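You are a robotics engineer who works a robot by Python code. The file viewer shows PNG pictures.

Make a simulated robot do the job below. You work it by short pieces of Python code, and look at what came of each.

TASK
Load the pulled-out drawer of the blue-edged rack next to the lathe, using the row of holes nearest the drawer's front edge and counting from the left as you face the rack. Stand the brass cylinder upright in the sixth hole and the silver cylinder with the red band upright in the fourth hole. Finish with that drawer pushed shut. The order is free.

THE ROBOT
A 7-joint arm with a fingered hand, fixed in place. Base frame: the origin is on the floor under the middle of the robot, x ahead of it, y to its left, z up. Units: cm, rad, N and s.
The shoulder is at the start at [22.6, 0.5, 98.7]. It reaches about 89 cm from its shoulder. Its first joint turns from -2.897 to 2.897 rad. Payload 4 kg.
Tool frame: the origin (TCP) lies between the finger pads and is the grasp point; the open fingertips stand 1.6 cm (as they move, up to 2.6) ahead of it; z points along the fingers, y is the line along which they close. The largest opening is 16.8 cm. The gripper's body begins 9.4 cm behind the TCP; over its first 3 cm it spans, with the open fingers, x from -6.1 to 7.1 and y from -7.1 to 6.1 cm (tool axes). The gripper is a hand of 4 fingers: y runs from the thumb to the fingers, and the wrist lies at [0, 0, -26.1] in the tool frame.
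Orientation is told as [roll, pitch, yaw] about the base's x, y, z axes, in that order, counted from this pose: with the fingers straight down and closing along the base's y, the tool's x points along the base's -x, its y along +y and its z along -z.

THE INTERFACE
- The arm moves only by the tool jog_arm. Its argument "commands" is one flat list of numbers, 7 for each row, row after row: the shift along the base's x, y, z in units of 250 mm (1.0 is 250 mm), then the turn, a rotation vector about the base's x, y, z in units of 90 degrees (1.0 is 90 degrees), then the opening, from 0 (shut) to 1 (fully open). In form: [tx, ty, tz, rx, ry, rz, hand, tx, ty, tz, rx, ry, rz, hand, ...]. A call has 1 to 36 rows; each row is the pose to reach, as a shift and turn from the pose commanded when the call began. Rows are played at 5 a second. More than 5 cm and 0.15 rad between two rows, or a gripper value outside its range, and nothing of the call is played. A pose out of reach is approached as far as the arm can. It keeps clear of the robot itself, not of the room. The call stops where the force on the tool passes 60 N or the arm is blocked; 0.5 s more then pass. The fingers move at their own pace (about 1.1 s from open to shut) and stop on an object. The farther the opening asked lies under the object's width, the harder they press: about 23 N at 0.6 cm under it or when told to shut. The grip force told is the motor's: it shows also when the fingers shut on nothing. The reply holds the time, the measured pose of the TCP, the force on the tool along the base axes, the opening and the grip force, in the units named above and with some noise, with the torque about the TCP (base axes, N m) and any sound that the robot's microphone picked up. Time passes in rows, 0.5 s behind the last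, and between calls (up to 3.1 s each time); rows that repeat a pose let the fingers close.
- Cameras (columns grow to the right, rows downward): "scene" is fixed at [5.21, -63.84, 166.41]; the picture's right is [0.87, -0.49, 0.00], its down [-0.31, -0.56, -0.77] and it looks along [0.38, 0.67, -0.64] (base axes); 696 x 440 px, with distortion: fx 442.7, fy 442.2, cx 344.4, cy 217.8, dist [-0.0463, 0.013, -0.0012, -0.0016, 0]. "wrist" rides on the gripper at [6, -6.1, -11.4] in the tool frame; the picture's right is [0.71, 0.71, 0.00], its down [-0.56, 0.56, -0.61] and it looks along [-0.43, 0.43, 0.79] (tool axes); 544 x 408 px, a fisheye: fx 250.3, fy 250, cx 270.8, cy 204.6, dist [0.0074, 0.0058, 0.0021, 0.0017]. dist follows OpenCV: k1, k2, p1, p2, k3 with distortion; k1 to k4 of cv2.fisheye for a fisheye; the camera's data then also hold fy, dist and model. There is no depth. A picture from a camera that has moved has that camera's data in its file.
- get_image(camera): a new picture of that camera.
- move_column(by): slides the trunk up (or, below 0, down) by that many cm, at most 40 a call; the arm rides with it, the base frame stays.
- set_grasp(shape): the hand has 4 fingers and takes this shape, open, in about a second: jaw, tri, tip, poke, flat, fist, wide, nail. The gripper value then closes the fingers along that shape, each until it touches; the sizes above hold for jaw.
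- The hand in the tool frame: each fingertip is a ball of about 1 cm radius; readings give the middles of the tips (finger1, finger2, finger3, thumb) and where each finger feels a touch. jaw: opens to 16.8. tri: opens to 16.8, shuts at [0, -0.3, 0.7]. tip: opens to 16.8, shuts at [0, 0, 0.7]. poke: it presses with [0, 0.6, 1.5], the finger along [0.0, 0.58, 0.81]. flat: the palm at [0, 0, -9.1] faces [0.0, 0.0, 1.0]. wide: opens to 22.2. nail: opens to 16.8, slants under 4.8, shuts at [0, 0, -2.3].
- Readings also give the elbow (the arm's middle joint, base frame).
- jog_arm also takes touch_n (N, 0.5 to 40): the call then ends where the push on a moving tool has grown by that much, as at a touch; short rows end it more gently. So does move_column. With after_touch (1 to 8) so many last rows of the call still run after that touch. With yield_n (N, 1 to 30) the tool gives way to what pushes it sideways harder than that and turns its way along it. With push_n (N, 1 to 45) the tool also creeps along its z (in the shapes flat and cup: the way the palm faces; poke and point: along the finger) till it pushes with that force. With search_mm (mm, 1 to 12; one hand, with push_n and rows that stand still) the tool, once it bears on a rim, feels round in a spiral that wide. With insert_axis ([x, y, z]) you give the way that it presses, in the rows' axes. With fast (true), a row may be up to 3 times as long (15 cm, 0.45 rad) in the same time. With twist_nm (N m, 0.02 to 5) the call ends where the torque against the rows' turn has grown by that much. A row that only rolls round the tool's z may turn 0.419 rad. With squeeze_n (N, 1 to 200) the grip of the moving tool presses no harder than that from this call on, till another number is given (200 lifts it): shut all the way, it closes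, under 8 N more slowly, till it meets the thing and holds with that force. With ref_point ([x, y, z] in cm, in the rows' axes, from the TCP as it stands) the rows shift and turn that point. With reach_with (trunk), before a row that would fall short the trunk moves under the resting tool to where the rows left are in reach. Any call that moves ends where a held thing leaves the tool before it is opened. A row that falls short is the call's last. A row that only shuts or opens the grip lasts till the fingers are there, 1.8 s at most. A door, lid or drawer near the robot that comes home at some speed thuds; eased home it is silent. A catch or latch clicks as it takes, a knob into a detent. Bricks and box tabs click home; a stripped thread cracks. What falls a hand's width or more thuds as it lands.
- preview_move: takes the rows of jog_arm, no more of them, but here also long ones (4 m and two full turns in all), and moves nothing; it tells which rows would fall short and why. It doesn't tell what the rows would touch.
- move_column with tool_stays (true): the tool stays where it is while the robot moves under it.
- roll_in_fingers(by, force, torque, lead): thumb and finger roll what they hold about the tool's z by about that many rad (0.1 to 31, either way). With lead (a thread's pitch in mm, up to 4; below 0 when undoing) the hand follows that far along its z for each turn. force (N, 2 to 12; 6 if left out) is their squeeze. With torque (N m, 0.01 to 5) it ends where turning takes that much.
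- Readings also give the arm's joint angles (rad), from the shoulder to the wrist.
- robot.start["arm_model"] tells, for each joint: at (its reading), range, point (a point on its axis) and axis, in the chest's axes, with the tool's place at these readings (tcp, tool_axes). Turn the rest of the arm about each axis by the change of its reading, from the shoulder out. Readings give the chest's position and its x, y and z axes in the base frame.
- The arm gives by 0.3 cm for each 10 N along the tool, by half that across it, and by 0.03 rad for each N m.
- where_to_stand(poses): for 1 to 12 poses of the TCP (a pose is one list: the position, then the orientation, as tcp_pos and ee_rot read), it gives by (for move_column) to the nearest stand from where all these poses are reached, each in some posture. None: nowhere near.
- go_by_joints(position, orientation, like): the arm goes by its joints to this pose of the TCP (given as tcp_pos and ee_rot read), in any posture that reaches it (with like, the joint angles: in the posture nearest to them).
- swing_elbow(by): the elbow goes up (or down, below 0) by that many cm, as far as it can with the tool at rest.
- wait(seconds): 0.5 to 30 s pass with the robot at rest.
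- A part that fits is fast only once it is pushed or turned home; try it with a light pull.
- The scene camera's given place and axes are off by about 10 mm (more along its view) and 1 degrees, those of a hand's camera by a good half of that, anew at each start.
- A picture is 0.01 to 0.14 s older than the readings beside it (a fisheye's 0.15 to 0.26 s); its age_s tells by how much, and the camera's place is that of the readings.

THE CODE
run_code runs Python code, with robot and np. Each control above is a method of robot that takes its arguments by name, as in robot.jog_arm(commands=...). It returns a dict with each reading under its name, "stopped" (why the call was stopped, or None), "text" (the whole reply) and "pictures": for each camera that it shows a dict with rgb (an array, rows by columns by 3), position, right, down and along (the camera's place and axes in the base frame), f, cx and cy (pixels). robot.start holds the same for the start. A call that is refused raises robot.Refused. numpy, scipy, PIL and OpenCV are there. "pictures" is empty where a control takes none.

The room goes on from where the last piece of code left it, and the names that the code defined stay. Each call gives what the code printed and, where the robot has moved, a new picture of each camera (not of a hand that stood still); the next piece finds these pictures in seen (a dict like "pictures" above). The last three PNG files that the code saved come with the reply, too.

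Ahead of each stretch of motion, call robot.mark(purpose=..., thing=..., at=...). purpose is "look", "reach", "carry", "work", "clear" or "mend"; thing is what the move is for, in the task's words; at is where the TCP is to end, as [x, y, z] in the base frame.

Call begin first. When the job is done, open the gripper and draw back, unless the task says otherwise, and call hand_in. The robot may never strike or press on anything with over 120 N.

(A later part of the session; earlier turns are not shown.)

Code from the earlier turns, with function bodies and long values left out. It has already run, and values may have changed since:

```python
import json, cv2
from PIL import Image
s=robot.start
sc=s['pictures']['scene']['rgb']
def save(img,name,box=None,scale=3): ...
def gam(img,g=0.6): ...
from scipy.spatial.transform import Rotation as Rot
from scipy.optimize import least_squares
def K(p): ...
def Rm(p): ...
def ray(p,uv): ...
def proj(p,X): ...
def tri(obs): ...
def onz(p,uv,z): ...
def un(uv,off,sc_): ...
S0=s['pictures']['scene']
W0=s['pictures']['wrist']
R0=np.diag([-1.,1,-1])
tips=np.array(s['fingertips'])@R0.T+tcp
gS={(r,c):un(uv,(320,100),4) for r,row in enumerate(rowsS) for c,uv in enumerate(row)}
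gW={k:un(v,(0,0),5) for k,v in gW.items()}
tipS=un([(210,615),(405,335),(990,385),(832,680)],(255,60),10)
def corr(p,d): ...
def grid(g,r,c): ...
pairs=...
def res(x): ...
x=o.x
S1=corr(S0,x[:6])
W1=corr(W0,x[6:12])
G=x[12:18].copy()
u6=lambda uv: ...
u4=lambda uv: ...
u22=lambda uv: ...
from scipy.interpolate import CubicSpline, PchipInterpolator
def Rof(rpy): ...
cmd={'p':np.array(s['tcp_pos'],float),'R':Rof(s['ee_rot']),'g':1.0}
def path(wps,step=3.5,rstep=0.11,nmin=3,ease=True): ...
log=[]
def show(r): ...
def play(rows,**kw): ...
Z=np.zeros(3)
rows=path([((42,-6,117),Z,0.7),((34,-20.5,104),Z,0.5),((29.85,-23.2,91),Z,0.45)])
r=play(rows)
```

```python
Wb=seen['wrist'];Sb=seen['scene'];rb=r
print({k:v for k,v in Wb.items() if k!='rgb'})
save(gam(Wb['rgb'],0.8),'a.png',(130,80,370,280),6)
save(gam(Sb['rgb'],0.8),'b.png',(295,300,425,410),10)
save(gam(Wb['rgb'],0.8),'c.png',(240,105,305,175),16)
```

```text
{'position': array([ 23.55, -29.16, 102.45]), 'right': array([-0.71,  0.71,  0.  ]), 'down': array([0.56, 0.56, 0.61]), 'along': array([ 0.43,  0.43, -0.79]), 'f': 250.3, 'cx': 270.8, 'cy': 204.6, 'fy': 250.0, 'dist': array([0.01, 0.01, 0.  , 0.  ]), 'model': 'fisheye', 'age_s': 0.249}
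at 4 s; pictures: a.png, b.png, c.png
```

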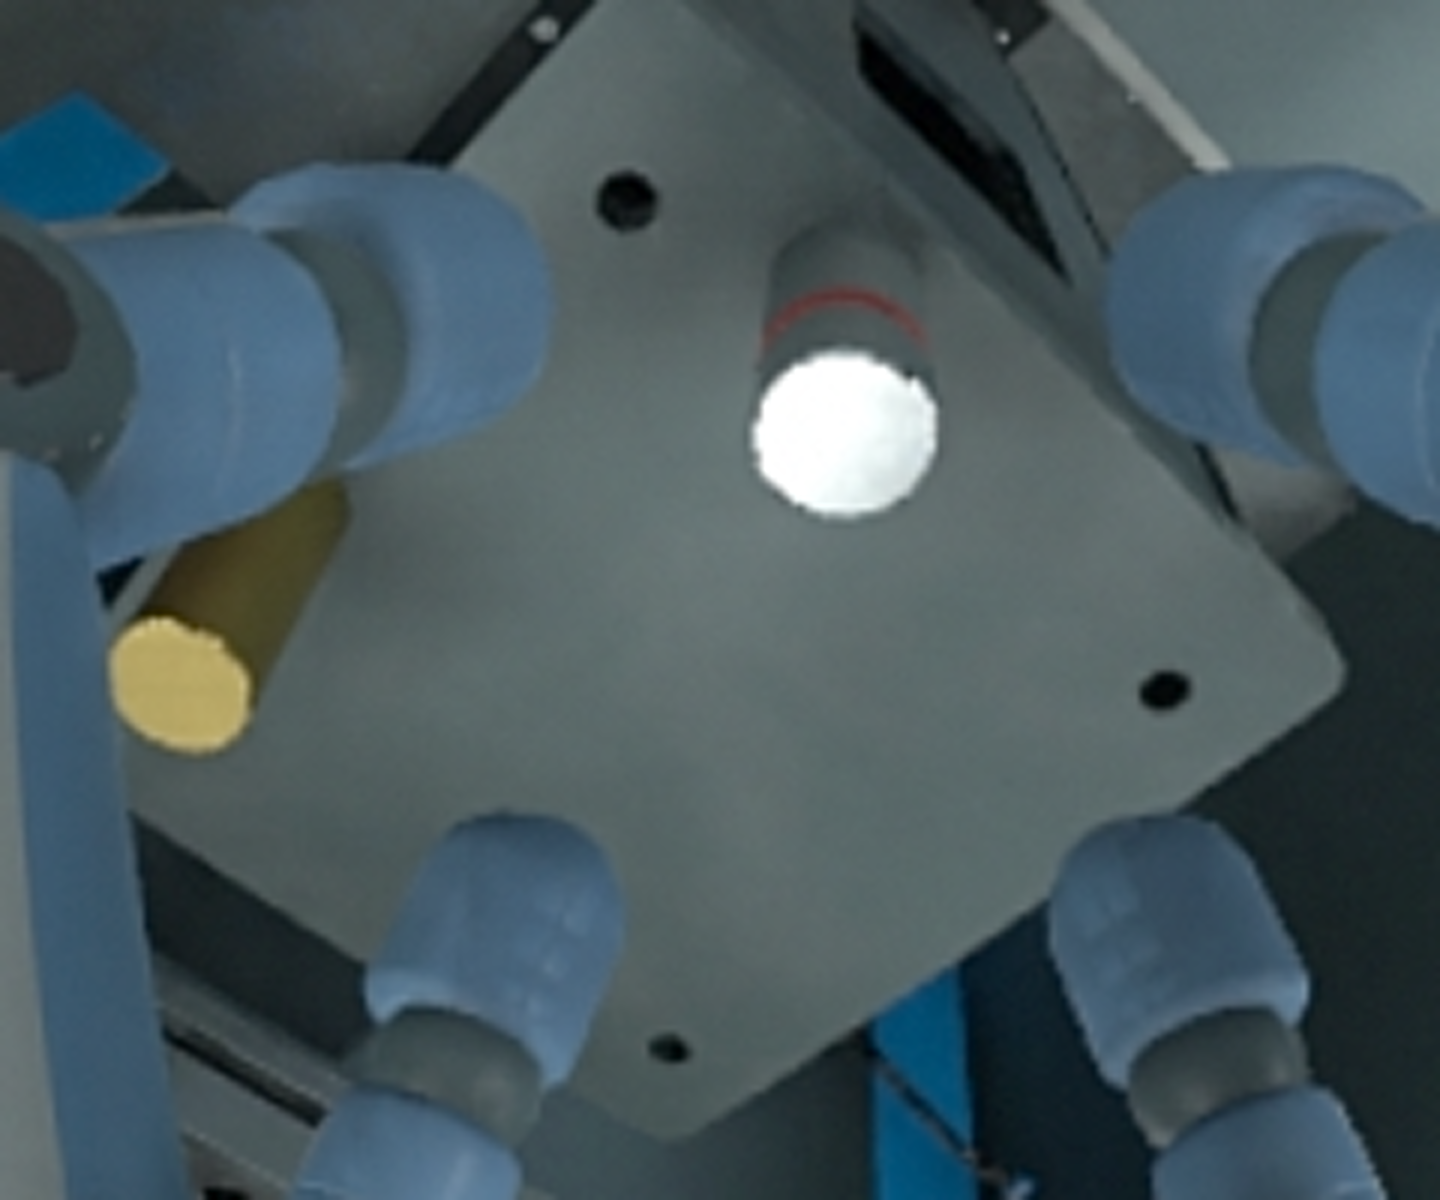

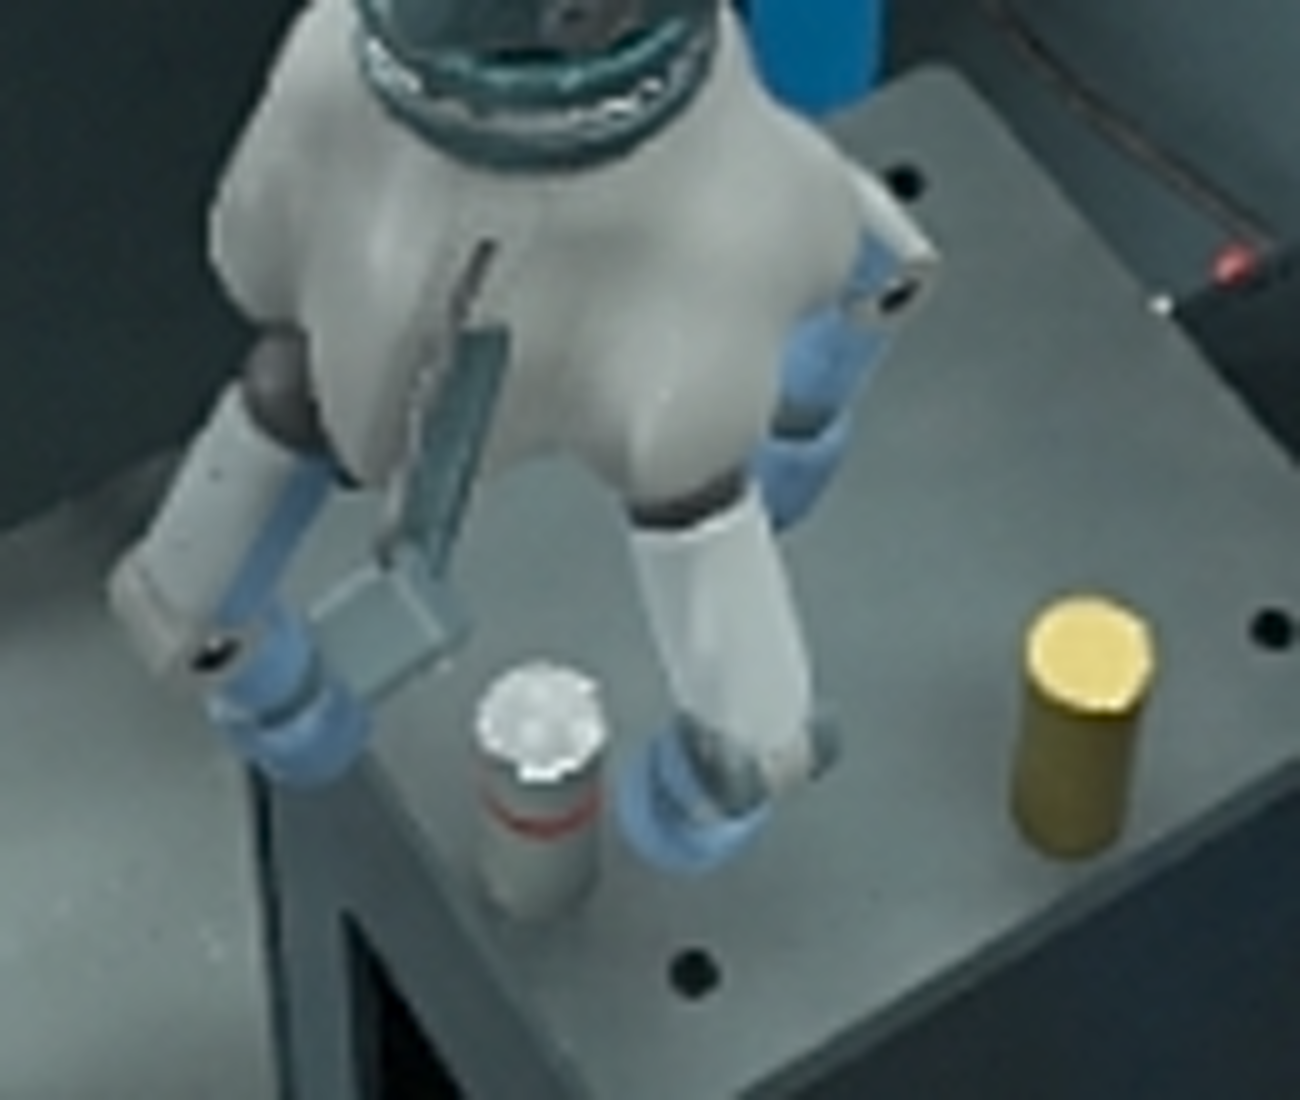

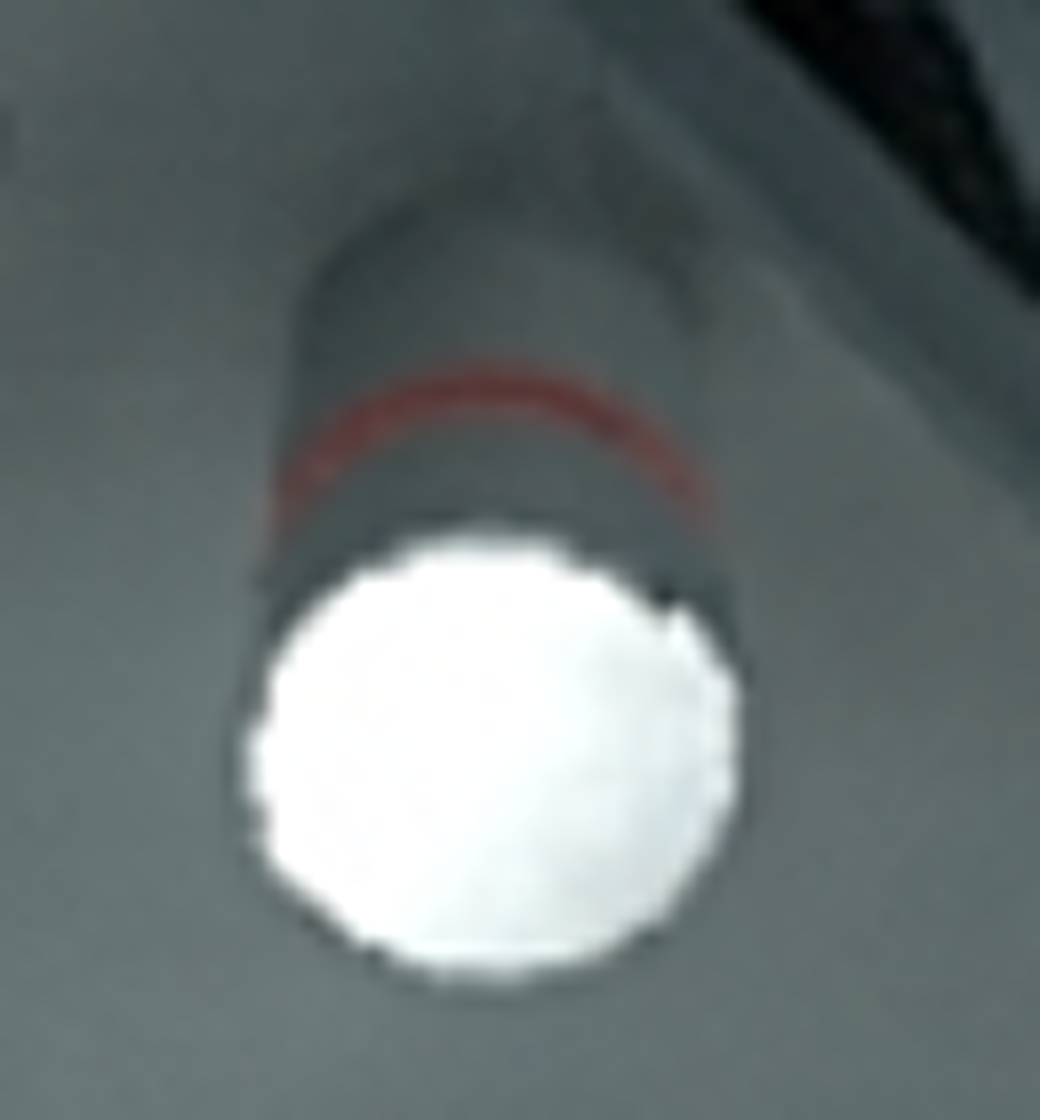

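```python
views={'S':S0,'W0':W0,'Wb':Wb}
obs=[] # (view, name, uv, sigma)
for k,v in gS.items(): obs.append(('S',('g',)+k,v,0.4))
for k,v in gW.items(): obs.append(('W0',('g',)+k,v,0.5))
for n in ('scr1','scr2','upscr','cable'):
    obs+= [('S',n,pairs[n][0],0.6),('W0',n,pairs[n][1],0.6)]
ub=lambda uv: un(uv,(130,80),6)
obs+=[('S','sA',u6((512,168)),.3),('S','sB',u6((182,341)),.3),('S','sC',u6((386,644)),.3),('S','sD',u6((734,437)),.3),('W0','sA',un((861,31),(0,0),5),.4),
('Wb','sA',ub((669,1049)),.4),('Wb','sB',ub((1165,690)),.4),('Wb','sC',ub((628,201)),.4),
('S','silT',un((541,720),(295,300),10),.4),('S','brT',un((1090,653),(295,300),10),.4),('Wb','silT',ub((845,434)),.5),('Wb','brT',ub((180,685)),.5),('Wb','cable',ub((1018,1190)),1.0)]
known=[('S',tips[i],tipS[i],1.5) for i in range(4)]
def tips_of(r): return np.array(r['fingertips'])@Rof(r['ee_rot']).T+np.array(r['tcp_pos'])
tb=tips_of(rb)
known+=[('S',tb[0],un((305,730),(295,300),10),1.5),('S',tb[3],un((685,815),(295,300),10),1.5)]
sym=[('Wb',tb[[0,3]],268.0,1.5),('Wb',tb[[1,2]],269.0,1.5)]
flat=[['sA','sB','sC','sD'],['silT','brT']]
extra=[]
def BA(verbose=True):
    names=sorted({o[1] for o in obs if isinstance(o[1],str)});wv=[v for v in views if v!='S']
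    def unpack(x):
        V={'S':corr(views['S'],x[:6])}
        for i,v in enumerate(wv): V[v]=corr(corr(views[v],x[18+6*i:24+6*i]),x[6:12])
        Pn=dict(zip(names,x[18+6*len(wv):].reshape(-1,3)))
        return V,Pn
    def res(x):
        V,Pn=unpack(x);g=x[12:18]
        r=[x[:3]/np.array([0.7,0.7,1.2]),x[3:6]/0.012,x[6:9]/0.4,x[9:12]/0.007]
        for i in range(len(wv)): r+=[x[18+6*i:21+6*i]/0.07,x[21+6*i:24+6*i]/0.002]
        for v in V:
            oo=[o for o in obs if o[0]==v]
            if not oo: continue
            X=[Pn[o[1]] if isinstance(o[1],str) else grid(g,*o[1][1:]) for o in oo]
            r.append(((proj(V[v],X)-np.array([o[2] for o in oo]))/np.array([o[3] for o in oo])[:,None]).ravel())
        for v,X,uv,sg in known: r.append((proj(V[v],X)[0]-uv)/sg)
        for v,X,u,sg in sym: r.append([(proj(V[v],X)[:,0].mean()-u)/sg])
        for fl in flat: r.append([(Pn[n][2]-Pn[fl[0]][2])/0.05 for n in fl[1:]])
        for e in extra: r.append(np.atleast_1d(e(g,Pn,V)))
        return np.concatenate(r)
    init=[]
    for n in names:
        oo=[(views[o[0]],o[2]) for o in obs if o[1]==n]
        init.append(tri(oo)[0] if len(oo)>1 else onz(oo[0][0],oo[0][1],78)[0])
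    o=least_squares(res,np.r_[np.zeros(12),G,np.zeros(6*len(wv)),np.ravel(init)],loss='soft_l1',f_scale=2.);x=o.x
    V,Pn=unpack(x);sd=np.sqrt(np.diag(np.linalg.inv(o.jac.T@o.jac)))
    if verbose:
        print('cost',o.cost,len(o.fun),'max',np.abs(o.fun).max());print('scene',x[:3],np.degrees(x[3:6]),'wrist',x[6:9],np.degrees(x[9:12]),sd[6:9]);print('grid',x[12:18],np.degrees(x[15]),sd[12:18])
        for n,sd_ in zip(names,sd[18+6*len(wv):].reshape(-1,3)): print(n,Pn[n],sd_)
        print('holes',grid(x[12:18],0,3),grid(x[12:18],0,5))
    return x,V,Pn
x,V,Pn=BA()
e=onz(V['Wb'],un([(245,765),(742,740),(490,530),(490,980)],(240,105),16),Pn['silT'][2]);print(e,np.linalg.norm(e[0]-e[1]),np.linalg.norm(e[2]-e[3]))
```

```text
cost 23.65533259164324 272 max 2.0393575315826937
scene [ 0.15 -0.17  2.23] [-1.03  0.71  1.4 ] wrist [-0.03  0.59  0.37] [0.18 0.32 0.1 ] [0.09 0.17 0.3 ]
grid [ 54.72  15.16 105.72   0.     5.35   4.76] 0.05048771535579985 [0.2  0.24 0.23 0.   0.01 0.02]
brT [ 40.39 -27.    84.42] [0.24 0.2  0.32]
cable [70.79 33.7  47.51] [0.48 0.52 0.74]
sA [ 46.65 -11.92  78.48] [0.22 0.22 0.29]
sB [ 31.56 -11.98  78.48] [0.19 0.22 0.29]
sC [ 31.61 -26.04  78.48] [0.19 0.19 0.29]
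sD [ 46.69 -26.    78.48] [0.22 0.22 0.29]
scr1 [ 51.1   -6.61 104.3 ] [0.21 0.23 0.27]
scr2 [ 51.06  -9.24 104.27] [0.21 0.23 0.27]
silT [ 30.17 -22.46  84.42] [0.19 0.21 0.32]
upscr [ 73.2   -6.6  116.68] [0.27 0.25 0.25]
holes [ 54.74  -0.9  105.72] [ 54.74 -11.6  105.72]
[[ 31.07 -23.31  84.42]
 [ 29.22 -21.66  84.42]
 [ 29.31 -23.35  84.42]
 [ 31.07 -21.57  84.42]] 2.478776900065892 2.5071006917215146
at 4 s; pictures: none, as the robot has not moved
```

```python
G=x[12:18].copy()
rows=path([((30.15,-22.55,87.5),Z,0.36),((30.2,-22.47,82.8),Z,0.27)],step=2.2)
print(np.c_[rows[:,:3]*25+cmd['p'],rows[:,6]])
pv=robot.preview_move(commands=[float(v) for v in rows.ravel()])['text'];print(pv)
if 'every row is in reach' in pv: r=play(rows)
```

```text
[[ 29.92 -23.05  90.41   0.43]
 [ 30.05 -22.75  89.13   0.4 ]
 [ 30.15 -22.55  87.42   0.36]
 [ 30.18 -22.5   85.69   0.32]
 [ 30.2  -22.48  84.2    0.29]
 [ 30.2  -22.47  83.24   0.28]
 [ 30.2  -22.47  82.8    0.27]]
every row is in reach
fingertips at the last pose, as now bent (base frame): [[25.5, -22.4, 82.2], [30.2, -17.6, 82.2], [34.9, -22.4, 82.2], [30.2, -27.2, 82.2]]
time_s: 6.2
tcp_pos: [30.04, -22.31, 82.77]
ee_rot: [0.0, -0.001, 0.0]
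contact_force: [-0.8, 0.7, 0.3]
torque: [0.04, -0.01, 0.03]
gripper_width: 4.28
grip_force: 0.1
shape: jaw
fingertips: [[2.53, 0.0, 0.51], [-0.07, 2.65, 0.45], [-2.59, -0.02, 0.49], [-0.04, -2.97, 0.6]]
joint angles: [1.452, -1.192, 0.098, 2.55, 0.0, 0.494, -1.829]
elbow: [13.9, -18.11, 132.19]
joints allow a turn about the tool's z of: [4.712, -1.222]
trunk travel left (down, up): [-55.1, 3.9]
chest position: [-0.01, -0.03, 106.54]
chest axes: [[1.0, 0.0, -0.0002], [0.0, 1.0, 0.0], [0.0002, 0.0, 1.0]]
at 6 s; pictures: scene, wrist
```

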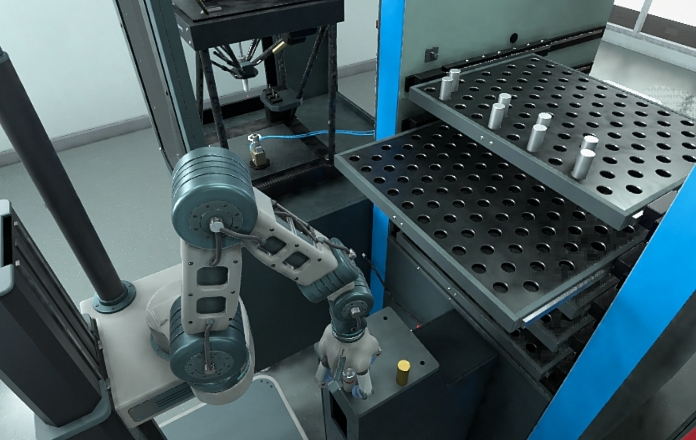

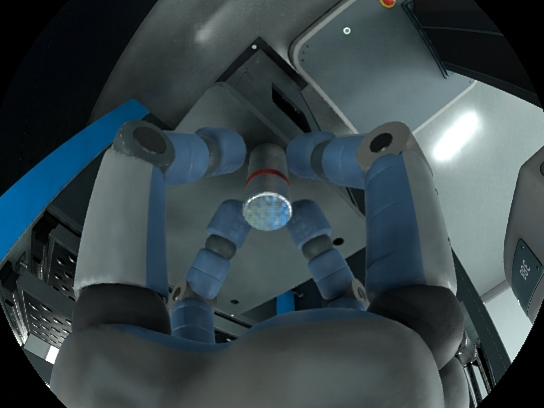

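```python
Wc=seen['wrist'];rc=r
save(gam(Wc['rgb'],0.8),'a.png',(180,100,360,320),6)
Wcc=corr(Wc,x[6:12])
print((proj(Wcc,[Pn['silT'],Pn['sA'],Pn['sB']])-np.array([180,100])+0.5)*6-0.5)
print((proj(Wcc,tips_of(r))-np.array([180,100])+0.5)*6-0.5)
```

```text
[[ 534.65  647.61]
 [ 333.84 1200.52]
 [ 957.62  832.61]]
[[757.32 339.21]
 [732.89 667.35]
 [374.29 658.23]
 [315.14 307.96]]
at 6 s; pictures: a.png
```

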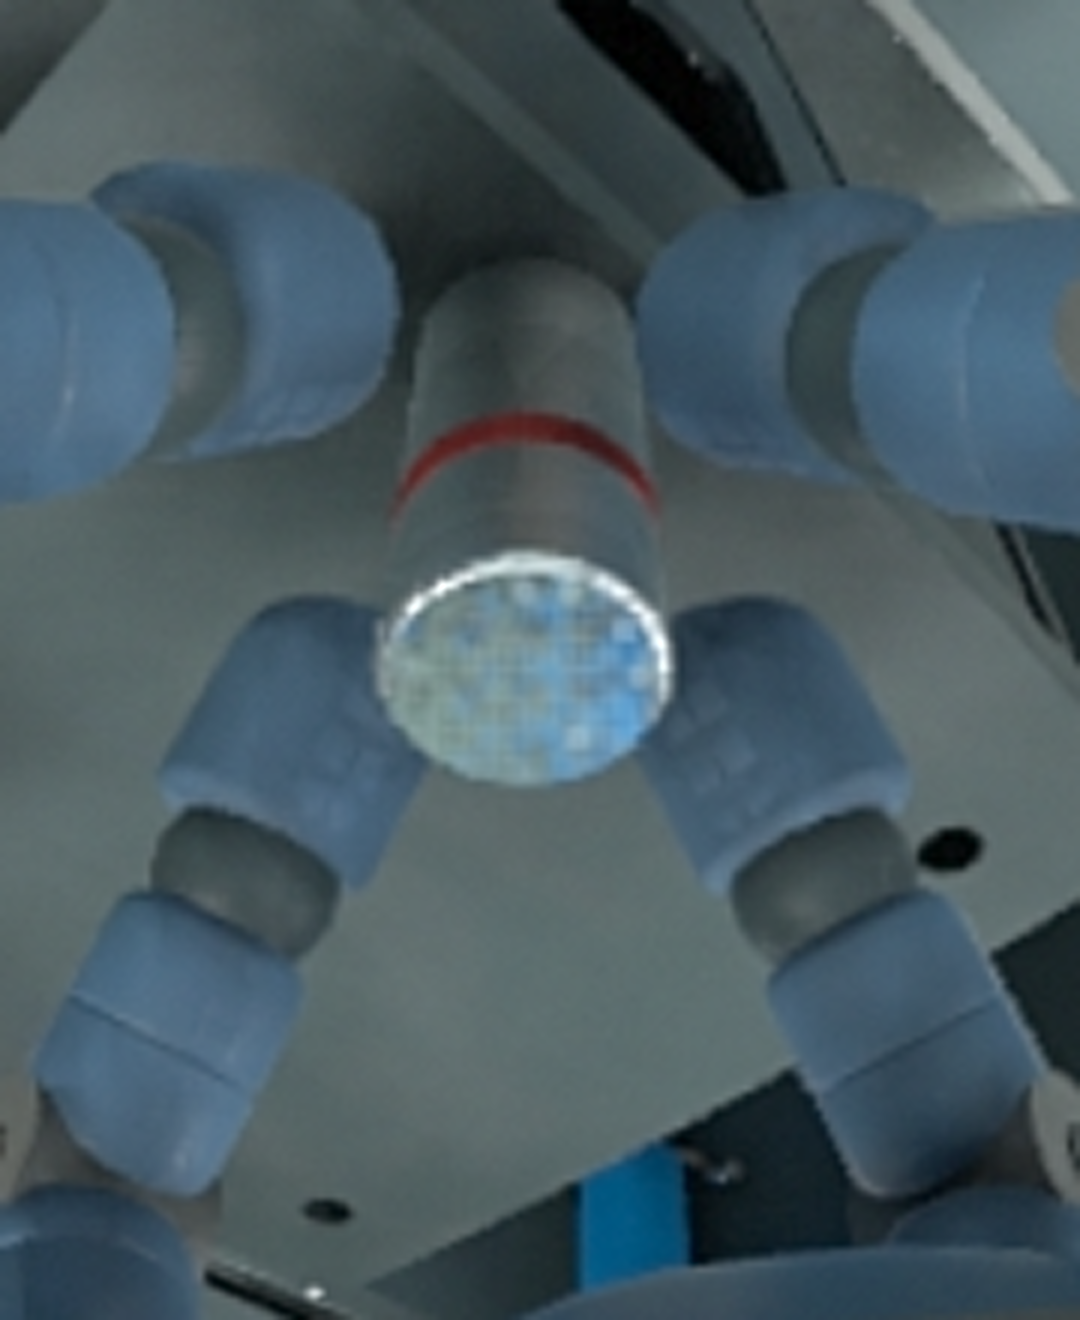

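```python
views['Wc']=Wc
uc=lambda uv: un(uv,(180,100),6)
obs+=[('Wc','silT',uc((526,665)),.6),('Wc','sA',uc((327,1211)),.4),('Wc','sB',uc((950,850)),.4),('Wc','cable',uc((728,1168)),1.0)]
x,V,Pn=BA();G=x[12:18].copy()
print('top in tool-ish offset',Pn['silT']-np.array(rc['tcp_pos']))
r=play([[0,0,0,0,0,0,0.0]],squeeze_n=20)
```

```text
cost 26.33292397914833 286 max 1.9572241272442252
scene [ 0.18 -0.18  2.31] [-1.03  0.68  1.35] wrist [-0.01  0.52  0.33] [ 0.16  0.34 -0.  ] [0.08 0.16 0.3 ]
grid [ 54.63  15.1  105.78   0.     5.34   4.75] 0.12280463267395986 [0.19 0.23 0.23 0.   0.01 0.02]
brT [ 40.43 -26.98  84.43] [0.22 0.19 0.28]
cable [70.74 33.68 47.52] [0.42 0.47 0.62]
sA [ 46.62 -11.96  78.63] [0.2  0.21 0.26]
sB [ 31.57 -12.04  78.64] [0.18 0.21 0.27]
sC [ 31.6  -26.05  78.62] [0.18 0.19 0.27]
sD [ 46.66 -26.01  78.63] [0.21 0.21 0.27]
scr1 [ 51.05  -6.63 104.37] [0.2  0.22 0.26]
scr2 [ 51.02  -9.26 104.34] [0.2  0.22 0.26]
silT [ 30.18 -22.45  84.43] [0.19 0.2  0.28]
upscr [ 73.11  -6.59 116.73] [0.25 0.24 0.24]
holes [ 54.67  -0.93 105.78] [ 54.69 -11.61 105.78]
top in tool-ish offset [ 0.14 -0.14  1.66]
time_s: 7.7
tcp_pos: [30.0, -22.31, 82.76]
ee_rot: [0.0, -0.001, 0.002]
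contact_force: [-0.2, -0.7, -0.6]
mean force: [0.02, 0.24, 0.15]
torque: [-0.01, 0.0, -0.04]
gripper_width: 2.12
grip_force: 19.6
shape: jaw
fingertips: [[1.88, 0.03, 0.54], [-0.06, 1.93, 0.59], [-1.92, 0.02, 0.61], [0.02, -1.75, 0.56]]
touch: [[1.24, -0.02, 0.67], [0.06, 1.21, 0.61], [-1.21, 0.04, 0.53], [-0.01, -1.22, 0.58]]
joint angles: [1.452, -1.192, 0.098, 2.55, 0.0, 0.494, -1.829]
elbow: [13.9, -18.11, 132.19]
joints allow a turn about the tool's z of: [4.712, -1.222]
trunk travel left (down, up): [-55.1, 3.9]
chest position: [-0.02, -0.04, 106.54]
chest axes: [[1.0, 0.0, 0.0], [0.0, 1.0, 0.0001], [0.0, -0.0001, 1.0]]
at 8 s; pictures: scene, wrist
```

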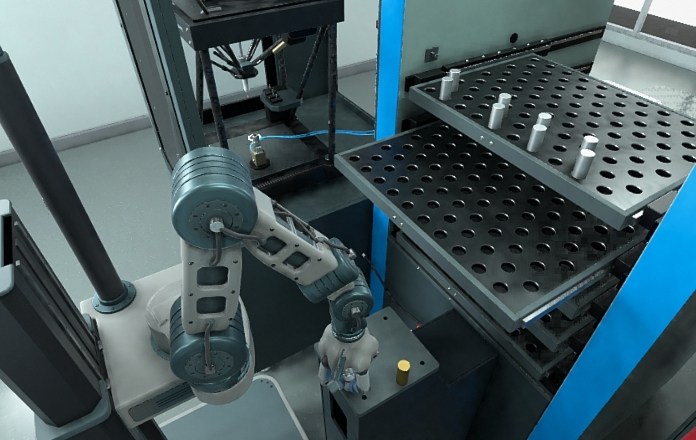

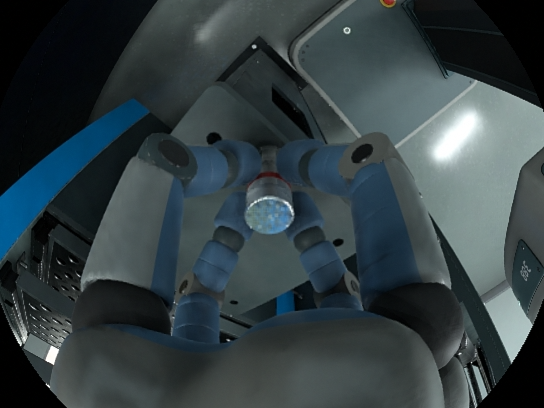

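```python
Wd=seen['wrist'];rd=r
a=gam(Wc['rgb'],0.7)[130:245,225:315];b=gam(Wd['rgb'],0.7)[130:245,225:315]
save(np.concatenate([a,b],1),'a.png',None,9)
save(gam(seen['scene']['rgb'],0.7),'b.png',(310,320,390,410),12)
```

```text
at 8 s; pictures: a.png, b.png
```

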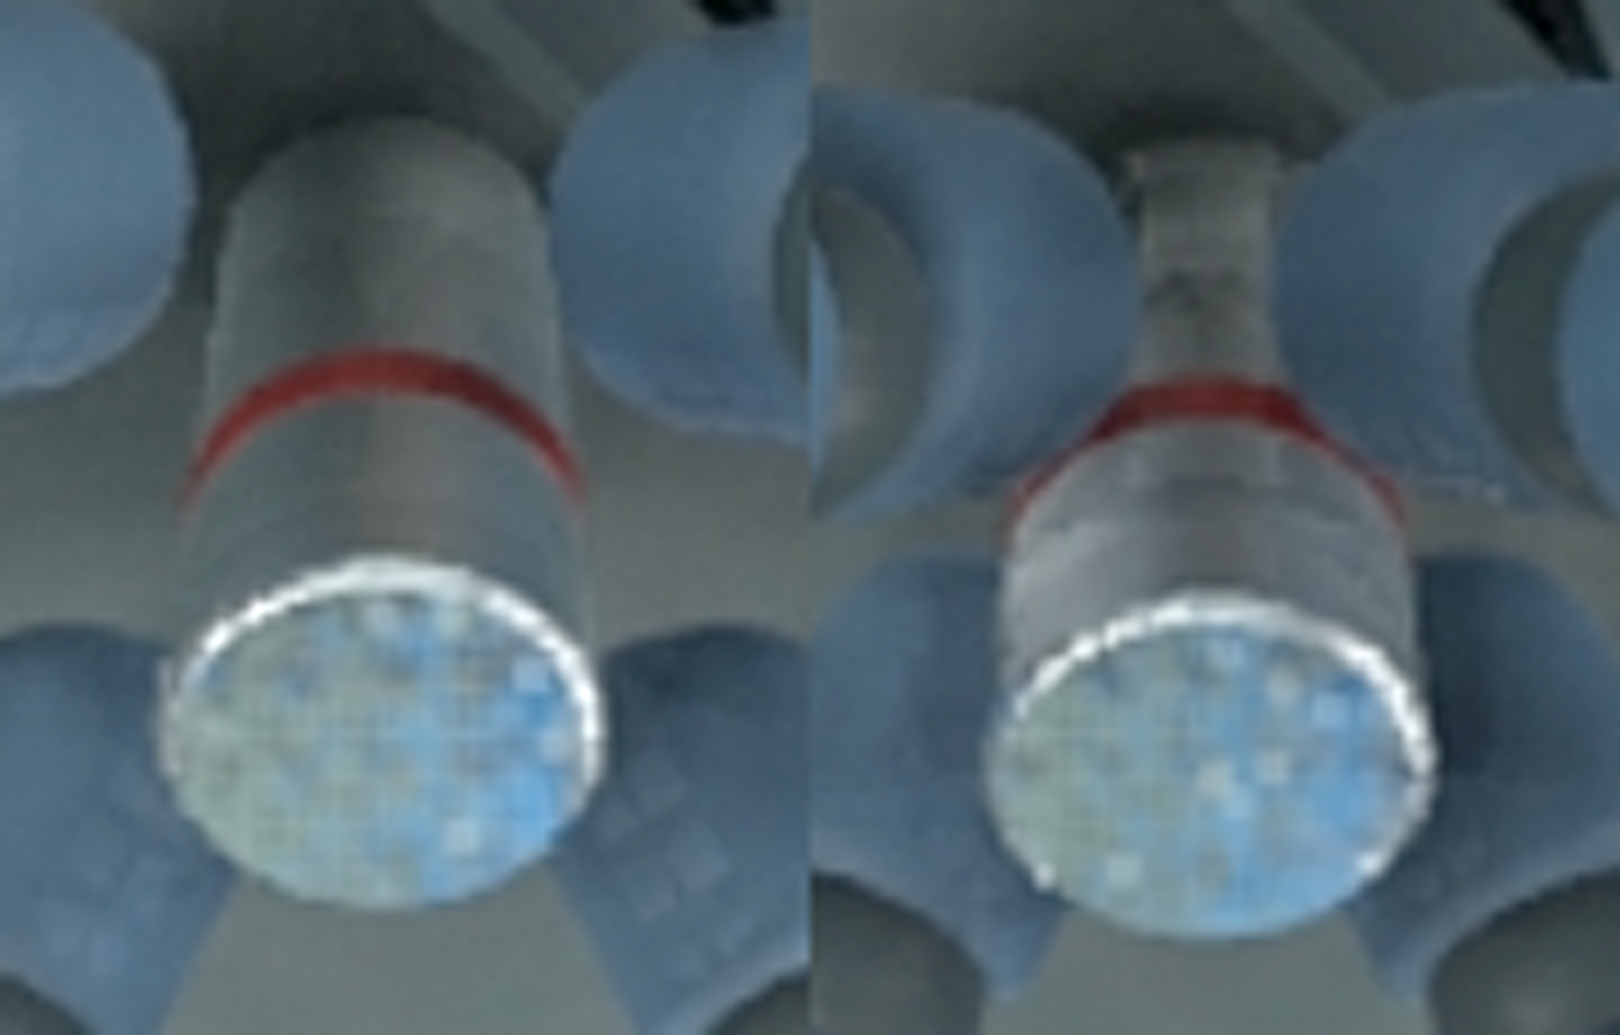

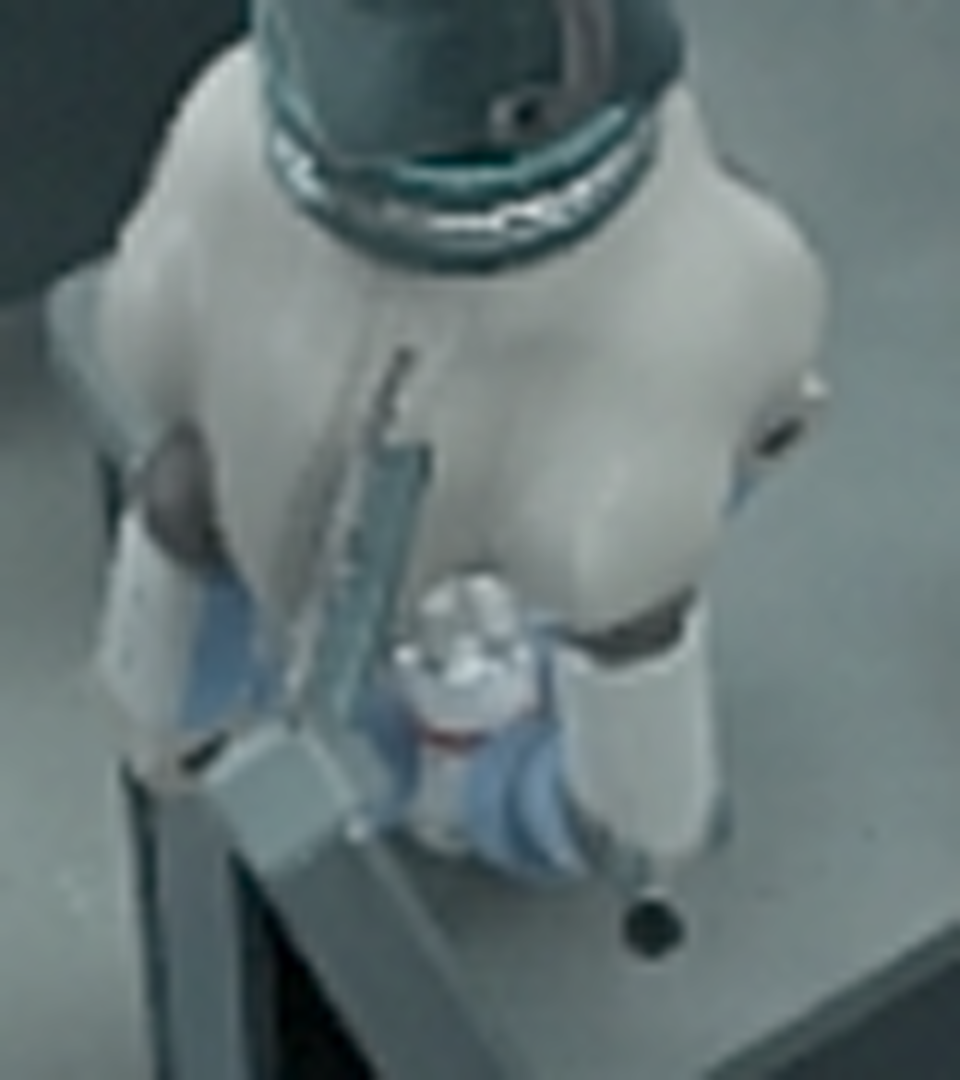

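```python
views['Wd']=Wd
obs+=[('Wd','sA',uc((327,1211)),.6),('Wd','sB',uc((950,850)),.6)]
uvT=un((1212-810,765),(225,130),9)
extra.append(lambda g,Pn,V:(proj(V['Wd'],[rd['tcp_pos'][0],rd['tcp_pos'][1],Pn['silT'][2]])[0]-uvT)/1.2)
x,V,Pn=BA();G=x[12:18].copy()
h4=grid(G,0,3)
rows=path([((30.4,-22.3,90),Z,0),((35,-19,104),Z,0),((44,-10.5,114),Z,0),((52,-3,114.5),Z,0),((h4[0],h4[1],112.3),Z,0)])
print(np.c_[rows[:,:3]*25+cmd['p'],rows[:,6]])
pv=robot.preview_move(commands=[float(v) for v in rows.ravel()])['text'];print(pv)
if 'every row is in reach' in pv:
    robot.mark(purpose="carry",thing="silver cylinder with the red band",at=[float(h4[0]),float(h4[1]),109.2])
    r=play(rows)
```

```text
cost 27.826155870897118 298 max 1.9748427787005234
scene [ 0.1  -0.14  2.16] [-1.03  0.67  1.36] wrist [0.04 0.43 0.14] [0.16 0.34 0.  ] [0.07 0.14 0.19]
grid [ 54.46  14.98 105.89   0.     5.34   4.75] 0.11379260117159276 [0.13 0.15 0.19 0.   0.01 0.02]
brT [ 40.22 -27.1   84.62] [0.11 0.1  0.21]
cable [70.54 33.52 47.7 ] [0.39 0.43 0.59]
sA [ 46.44 -12.07  78.76] [0.14 0.13 0.22]
sB [ 31.4  -12.15  78.78] [0.11 0.13 0.22]
sC [ 31.44 -26.16  78.76] [0.11 0.11 0.22]
sD [ 46.48 -26.11  78.76] [0.14 0.14 0.22]
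scr1 [ 50.87  -6.74 104.48] [0.14 0.15 0.23]
scr2 [ 50.84  -9.37 104.44] [0.14 0.15 0.22]
silT [ 29.99 -22.58  84.62] [0.08 0.08 0.21]
upscr [ 72.93  -6.71 116.83] [0.2  0.17 0.21]
holes [ 54.5   -1.04 105.89] [ 54.52 -11.72 105.89]
[[ 30.21 -22.46  83.93   0.  ]
 [ 30.25 -22.42  86.33   0.  ]
 [ 30.37 -22.32  89.46   0.  ]
 [ 30.7  -22.08  92.56   0.  ]
 [ 31.47 -21.56  95.69   0.  ]
 [ 32.55 -20.81  98.74   0.  ]
 [ 33.8  -19.91 101.59   0.  ]
 [ 35.07 -18.94 104.14   0.  ]
 [ 36.5  -17.72 106.67   0.  ]
 [ 38.18 -16.14 109.24   0.  ]
 [ 40.05 -14.32 111.53   0.  ]
 [ 42.04 -12.38 113.23   0.  ]
 [ 44.07 -10.43 114.01   0.  ]
 [ 46.28  -8.31 114.24   0.  ]
 [ 48.68  -6.01 114.4    0.  ]
 [ 51.04  -3.83 114.49   0.  ]
 [ 52.88  -2.28 114.12   0.  ]
 [ 54.    -1.41 112.91   0.  ]
 [ 54.5   -1.04 112.3    0.  ]]
every row is in reach
fingertips at the last pose, as now bent (base frame): [[52.6, -0.9, 111.8], [54.5, 1.0, 111.8], [56.4, -0.9, 111.8], [54.5, -2.7, 111.8]]
time_s: 11.9
tcp_pos: [54.3, -0.92, 112.31]
ee_rot: [0.0, 0.0, 0.0]
contact_force: [-0.1, -0.3, -0.1]
torque: [0.02, 0.05, 0.0]
gripper_width: 2.09
grip_force: 20.1
shape: jaw
fingertips: [[1.78, 0.03, 0.67], [-0.06, 1.93, 0.59], [-1.92, 0.02, 0.61], [0.02, -1.75, 0.56]]
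touch: [[1.23, 0.01, 0.62], [0.04, 1.27, 0.65], [-1.28, 0.01, 0.57], [-0.07, -1.18, 0.61]]
joint angles: [0.794, -1.084, 0.264, 1.182, 0.0, 1.698, -1.279]
elbow: [27.52, -9.02, 131.18]
joints allow a turn about the tool's z of: [4.363, -1.745]
trunk travel left (down, up): [-55.1, 3.9]
chest position: [-0.0, 0.02, 106.87]
chest axes: [[1.0, 0.0, -0.0002], [0.0, 1.0, -0.0001], [0.0002, 0.0001, 1.0]]
at 12 s; pictures: scene, wrist
```

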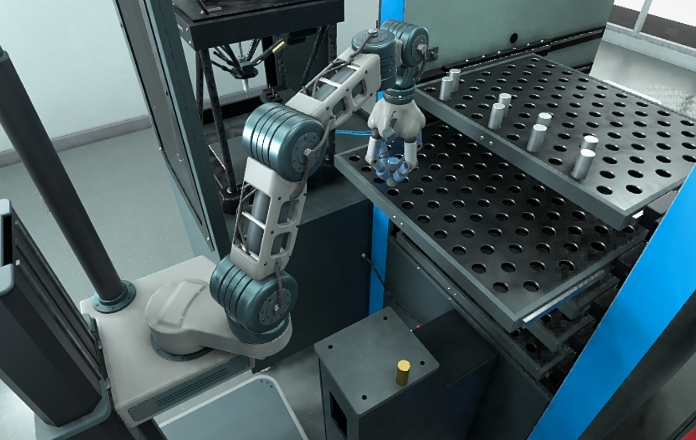

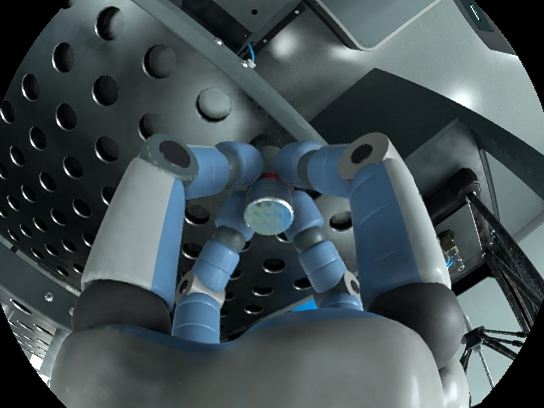

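```python
We=seen['wrist'];Se=seen['scene'];re_=r
def overlay(img,cam,g,box,scale,name,rad=1.35,gm=0.7,extra_c=(),rr=range(7)):
    x0,y0,x1,y1=box
    im=cv2.resize(np.ascontiguousarray(gam(img,gm)[y0:y1,x0:x1]),None,fx=scale,fy=scale,interpolation=cv2.INTER_CUBIC)
    th=np.linspace(0,2*np.pi,24,endpoint=False);circ=np.c_[np.cos(th),np.sin(th),0*th]
    f=lambda X:((proj(cam,X)-np.array([x0,y0])+0.5)*scale-0.5)
    for r_ in rr:
        for c in range(10):
            X=grid(g,r_,c)
            for u in f(X+rad*circ): cv2.circle(im,(int(round(u[0])),int(round(u[1]))),1,(255,255,0),-1)
            if r_==0:
                u=f(X)[0];cv2.putText(im,str(c+1),(int(u[0])-6,int(u[1])+6),cv2.FONT_HERSHEY_SIMPLEX,0.6,(255,60,60),2)
    for X,rd_ in extra_c:
        for u in f(np.array(X)+rd_*circ): cv2.circle(im,(int(round(u[0])),int(round(u[1]))),1,(0,255,0),-1)
    Image.fromarray(im).save(name)
t=np.array(r['tcp_pos'])
ec=[(t+[0,0,1.85],1.25),(t+[0,0,-4.0],1.25)]
overlay(We['rgb'],corr(We,x[6:12]),G,(20,0,380,310),4,'a.png',extra_c=ec)
overlay(Se['rgb'],V['S'],G,(330,130,470,240),10,'b.png',extra_c=ec)
save(gam(We['rgb'],0.7),'c.png',(80,0,300,180),7)
```

```text
at 12 s; pictures: a.png, b.png, c.png
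```

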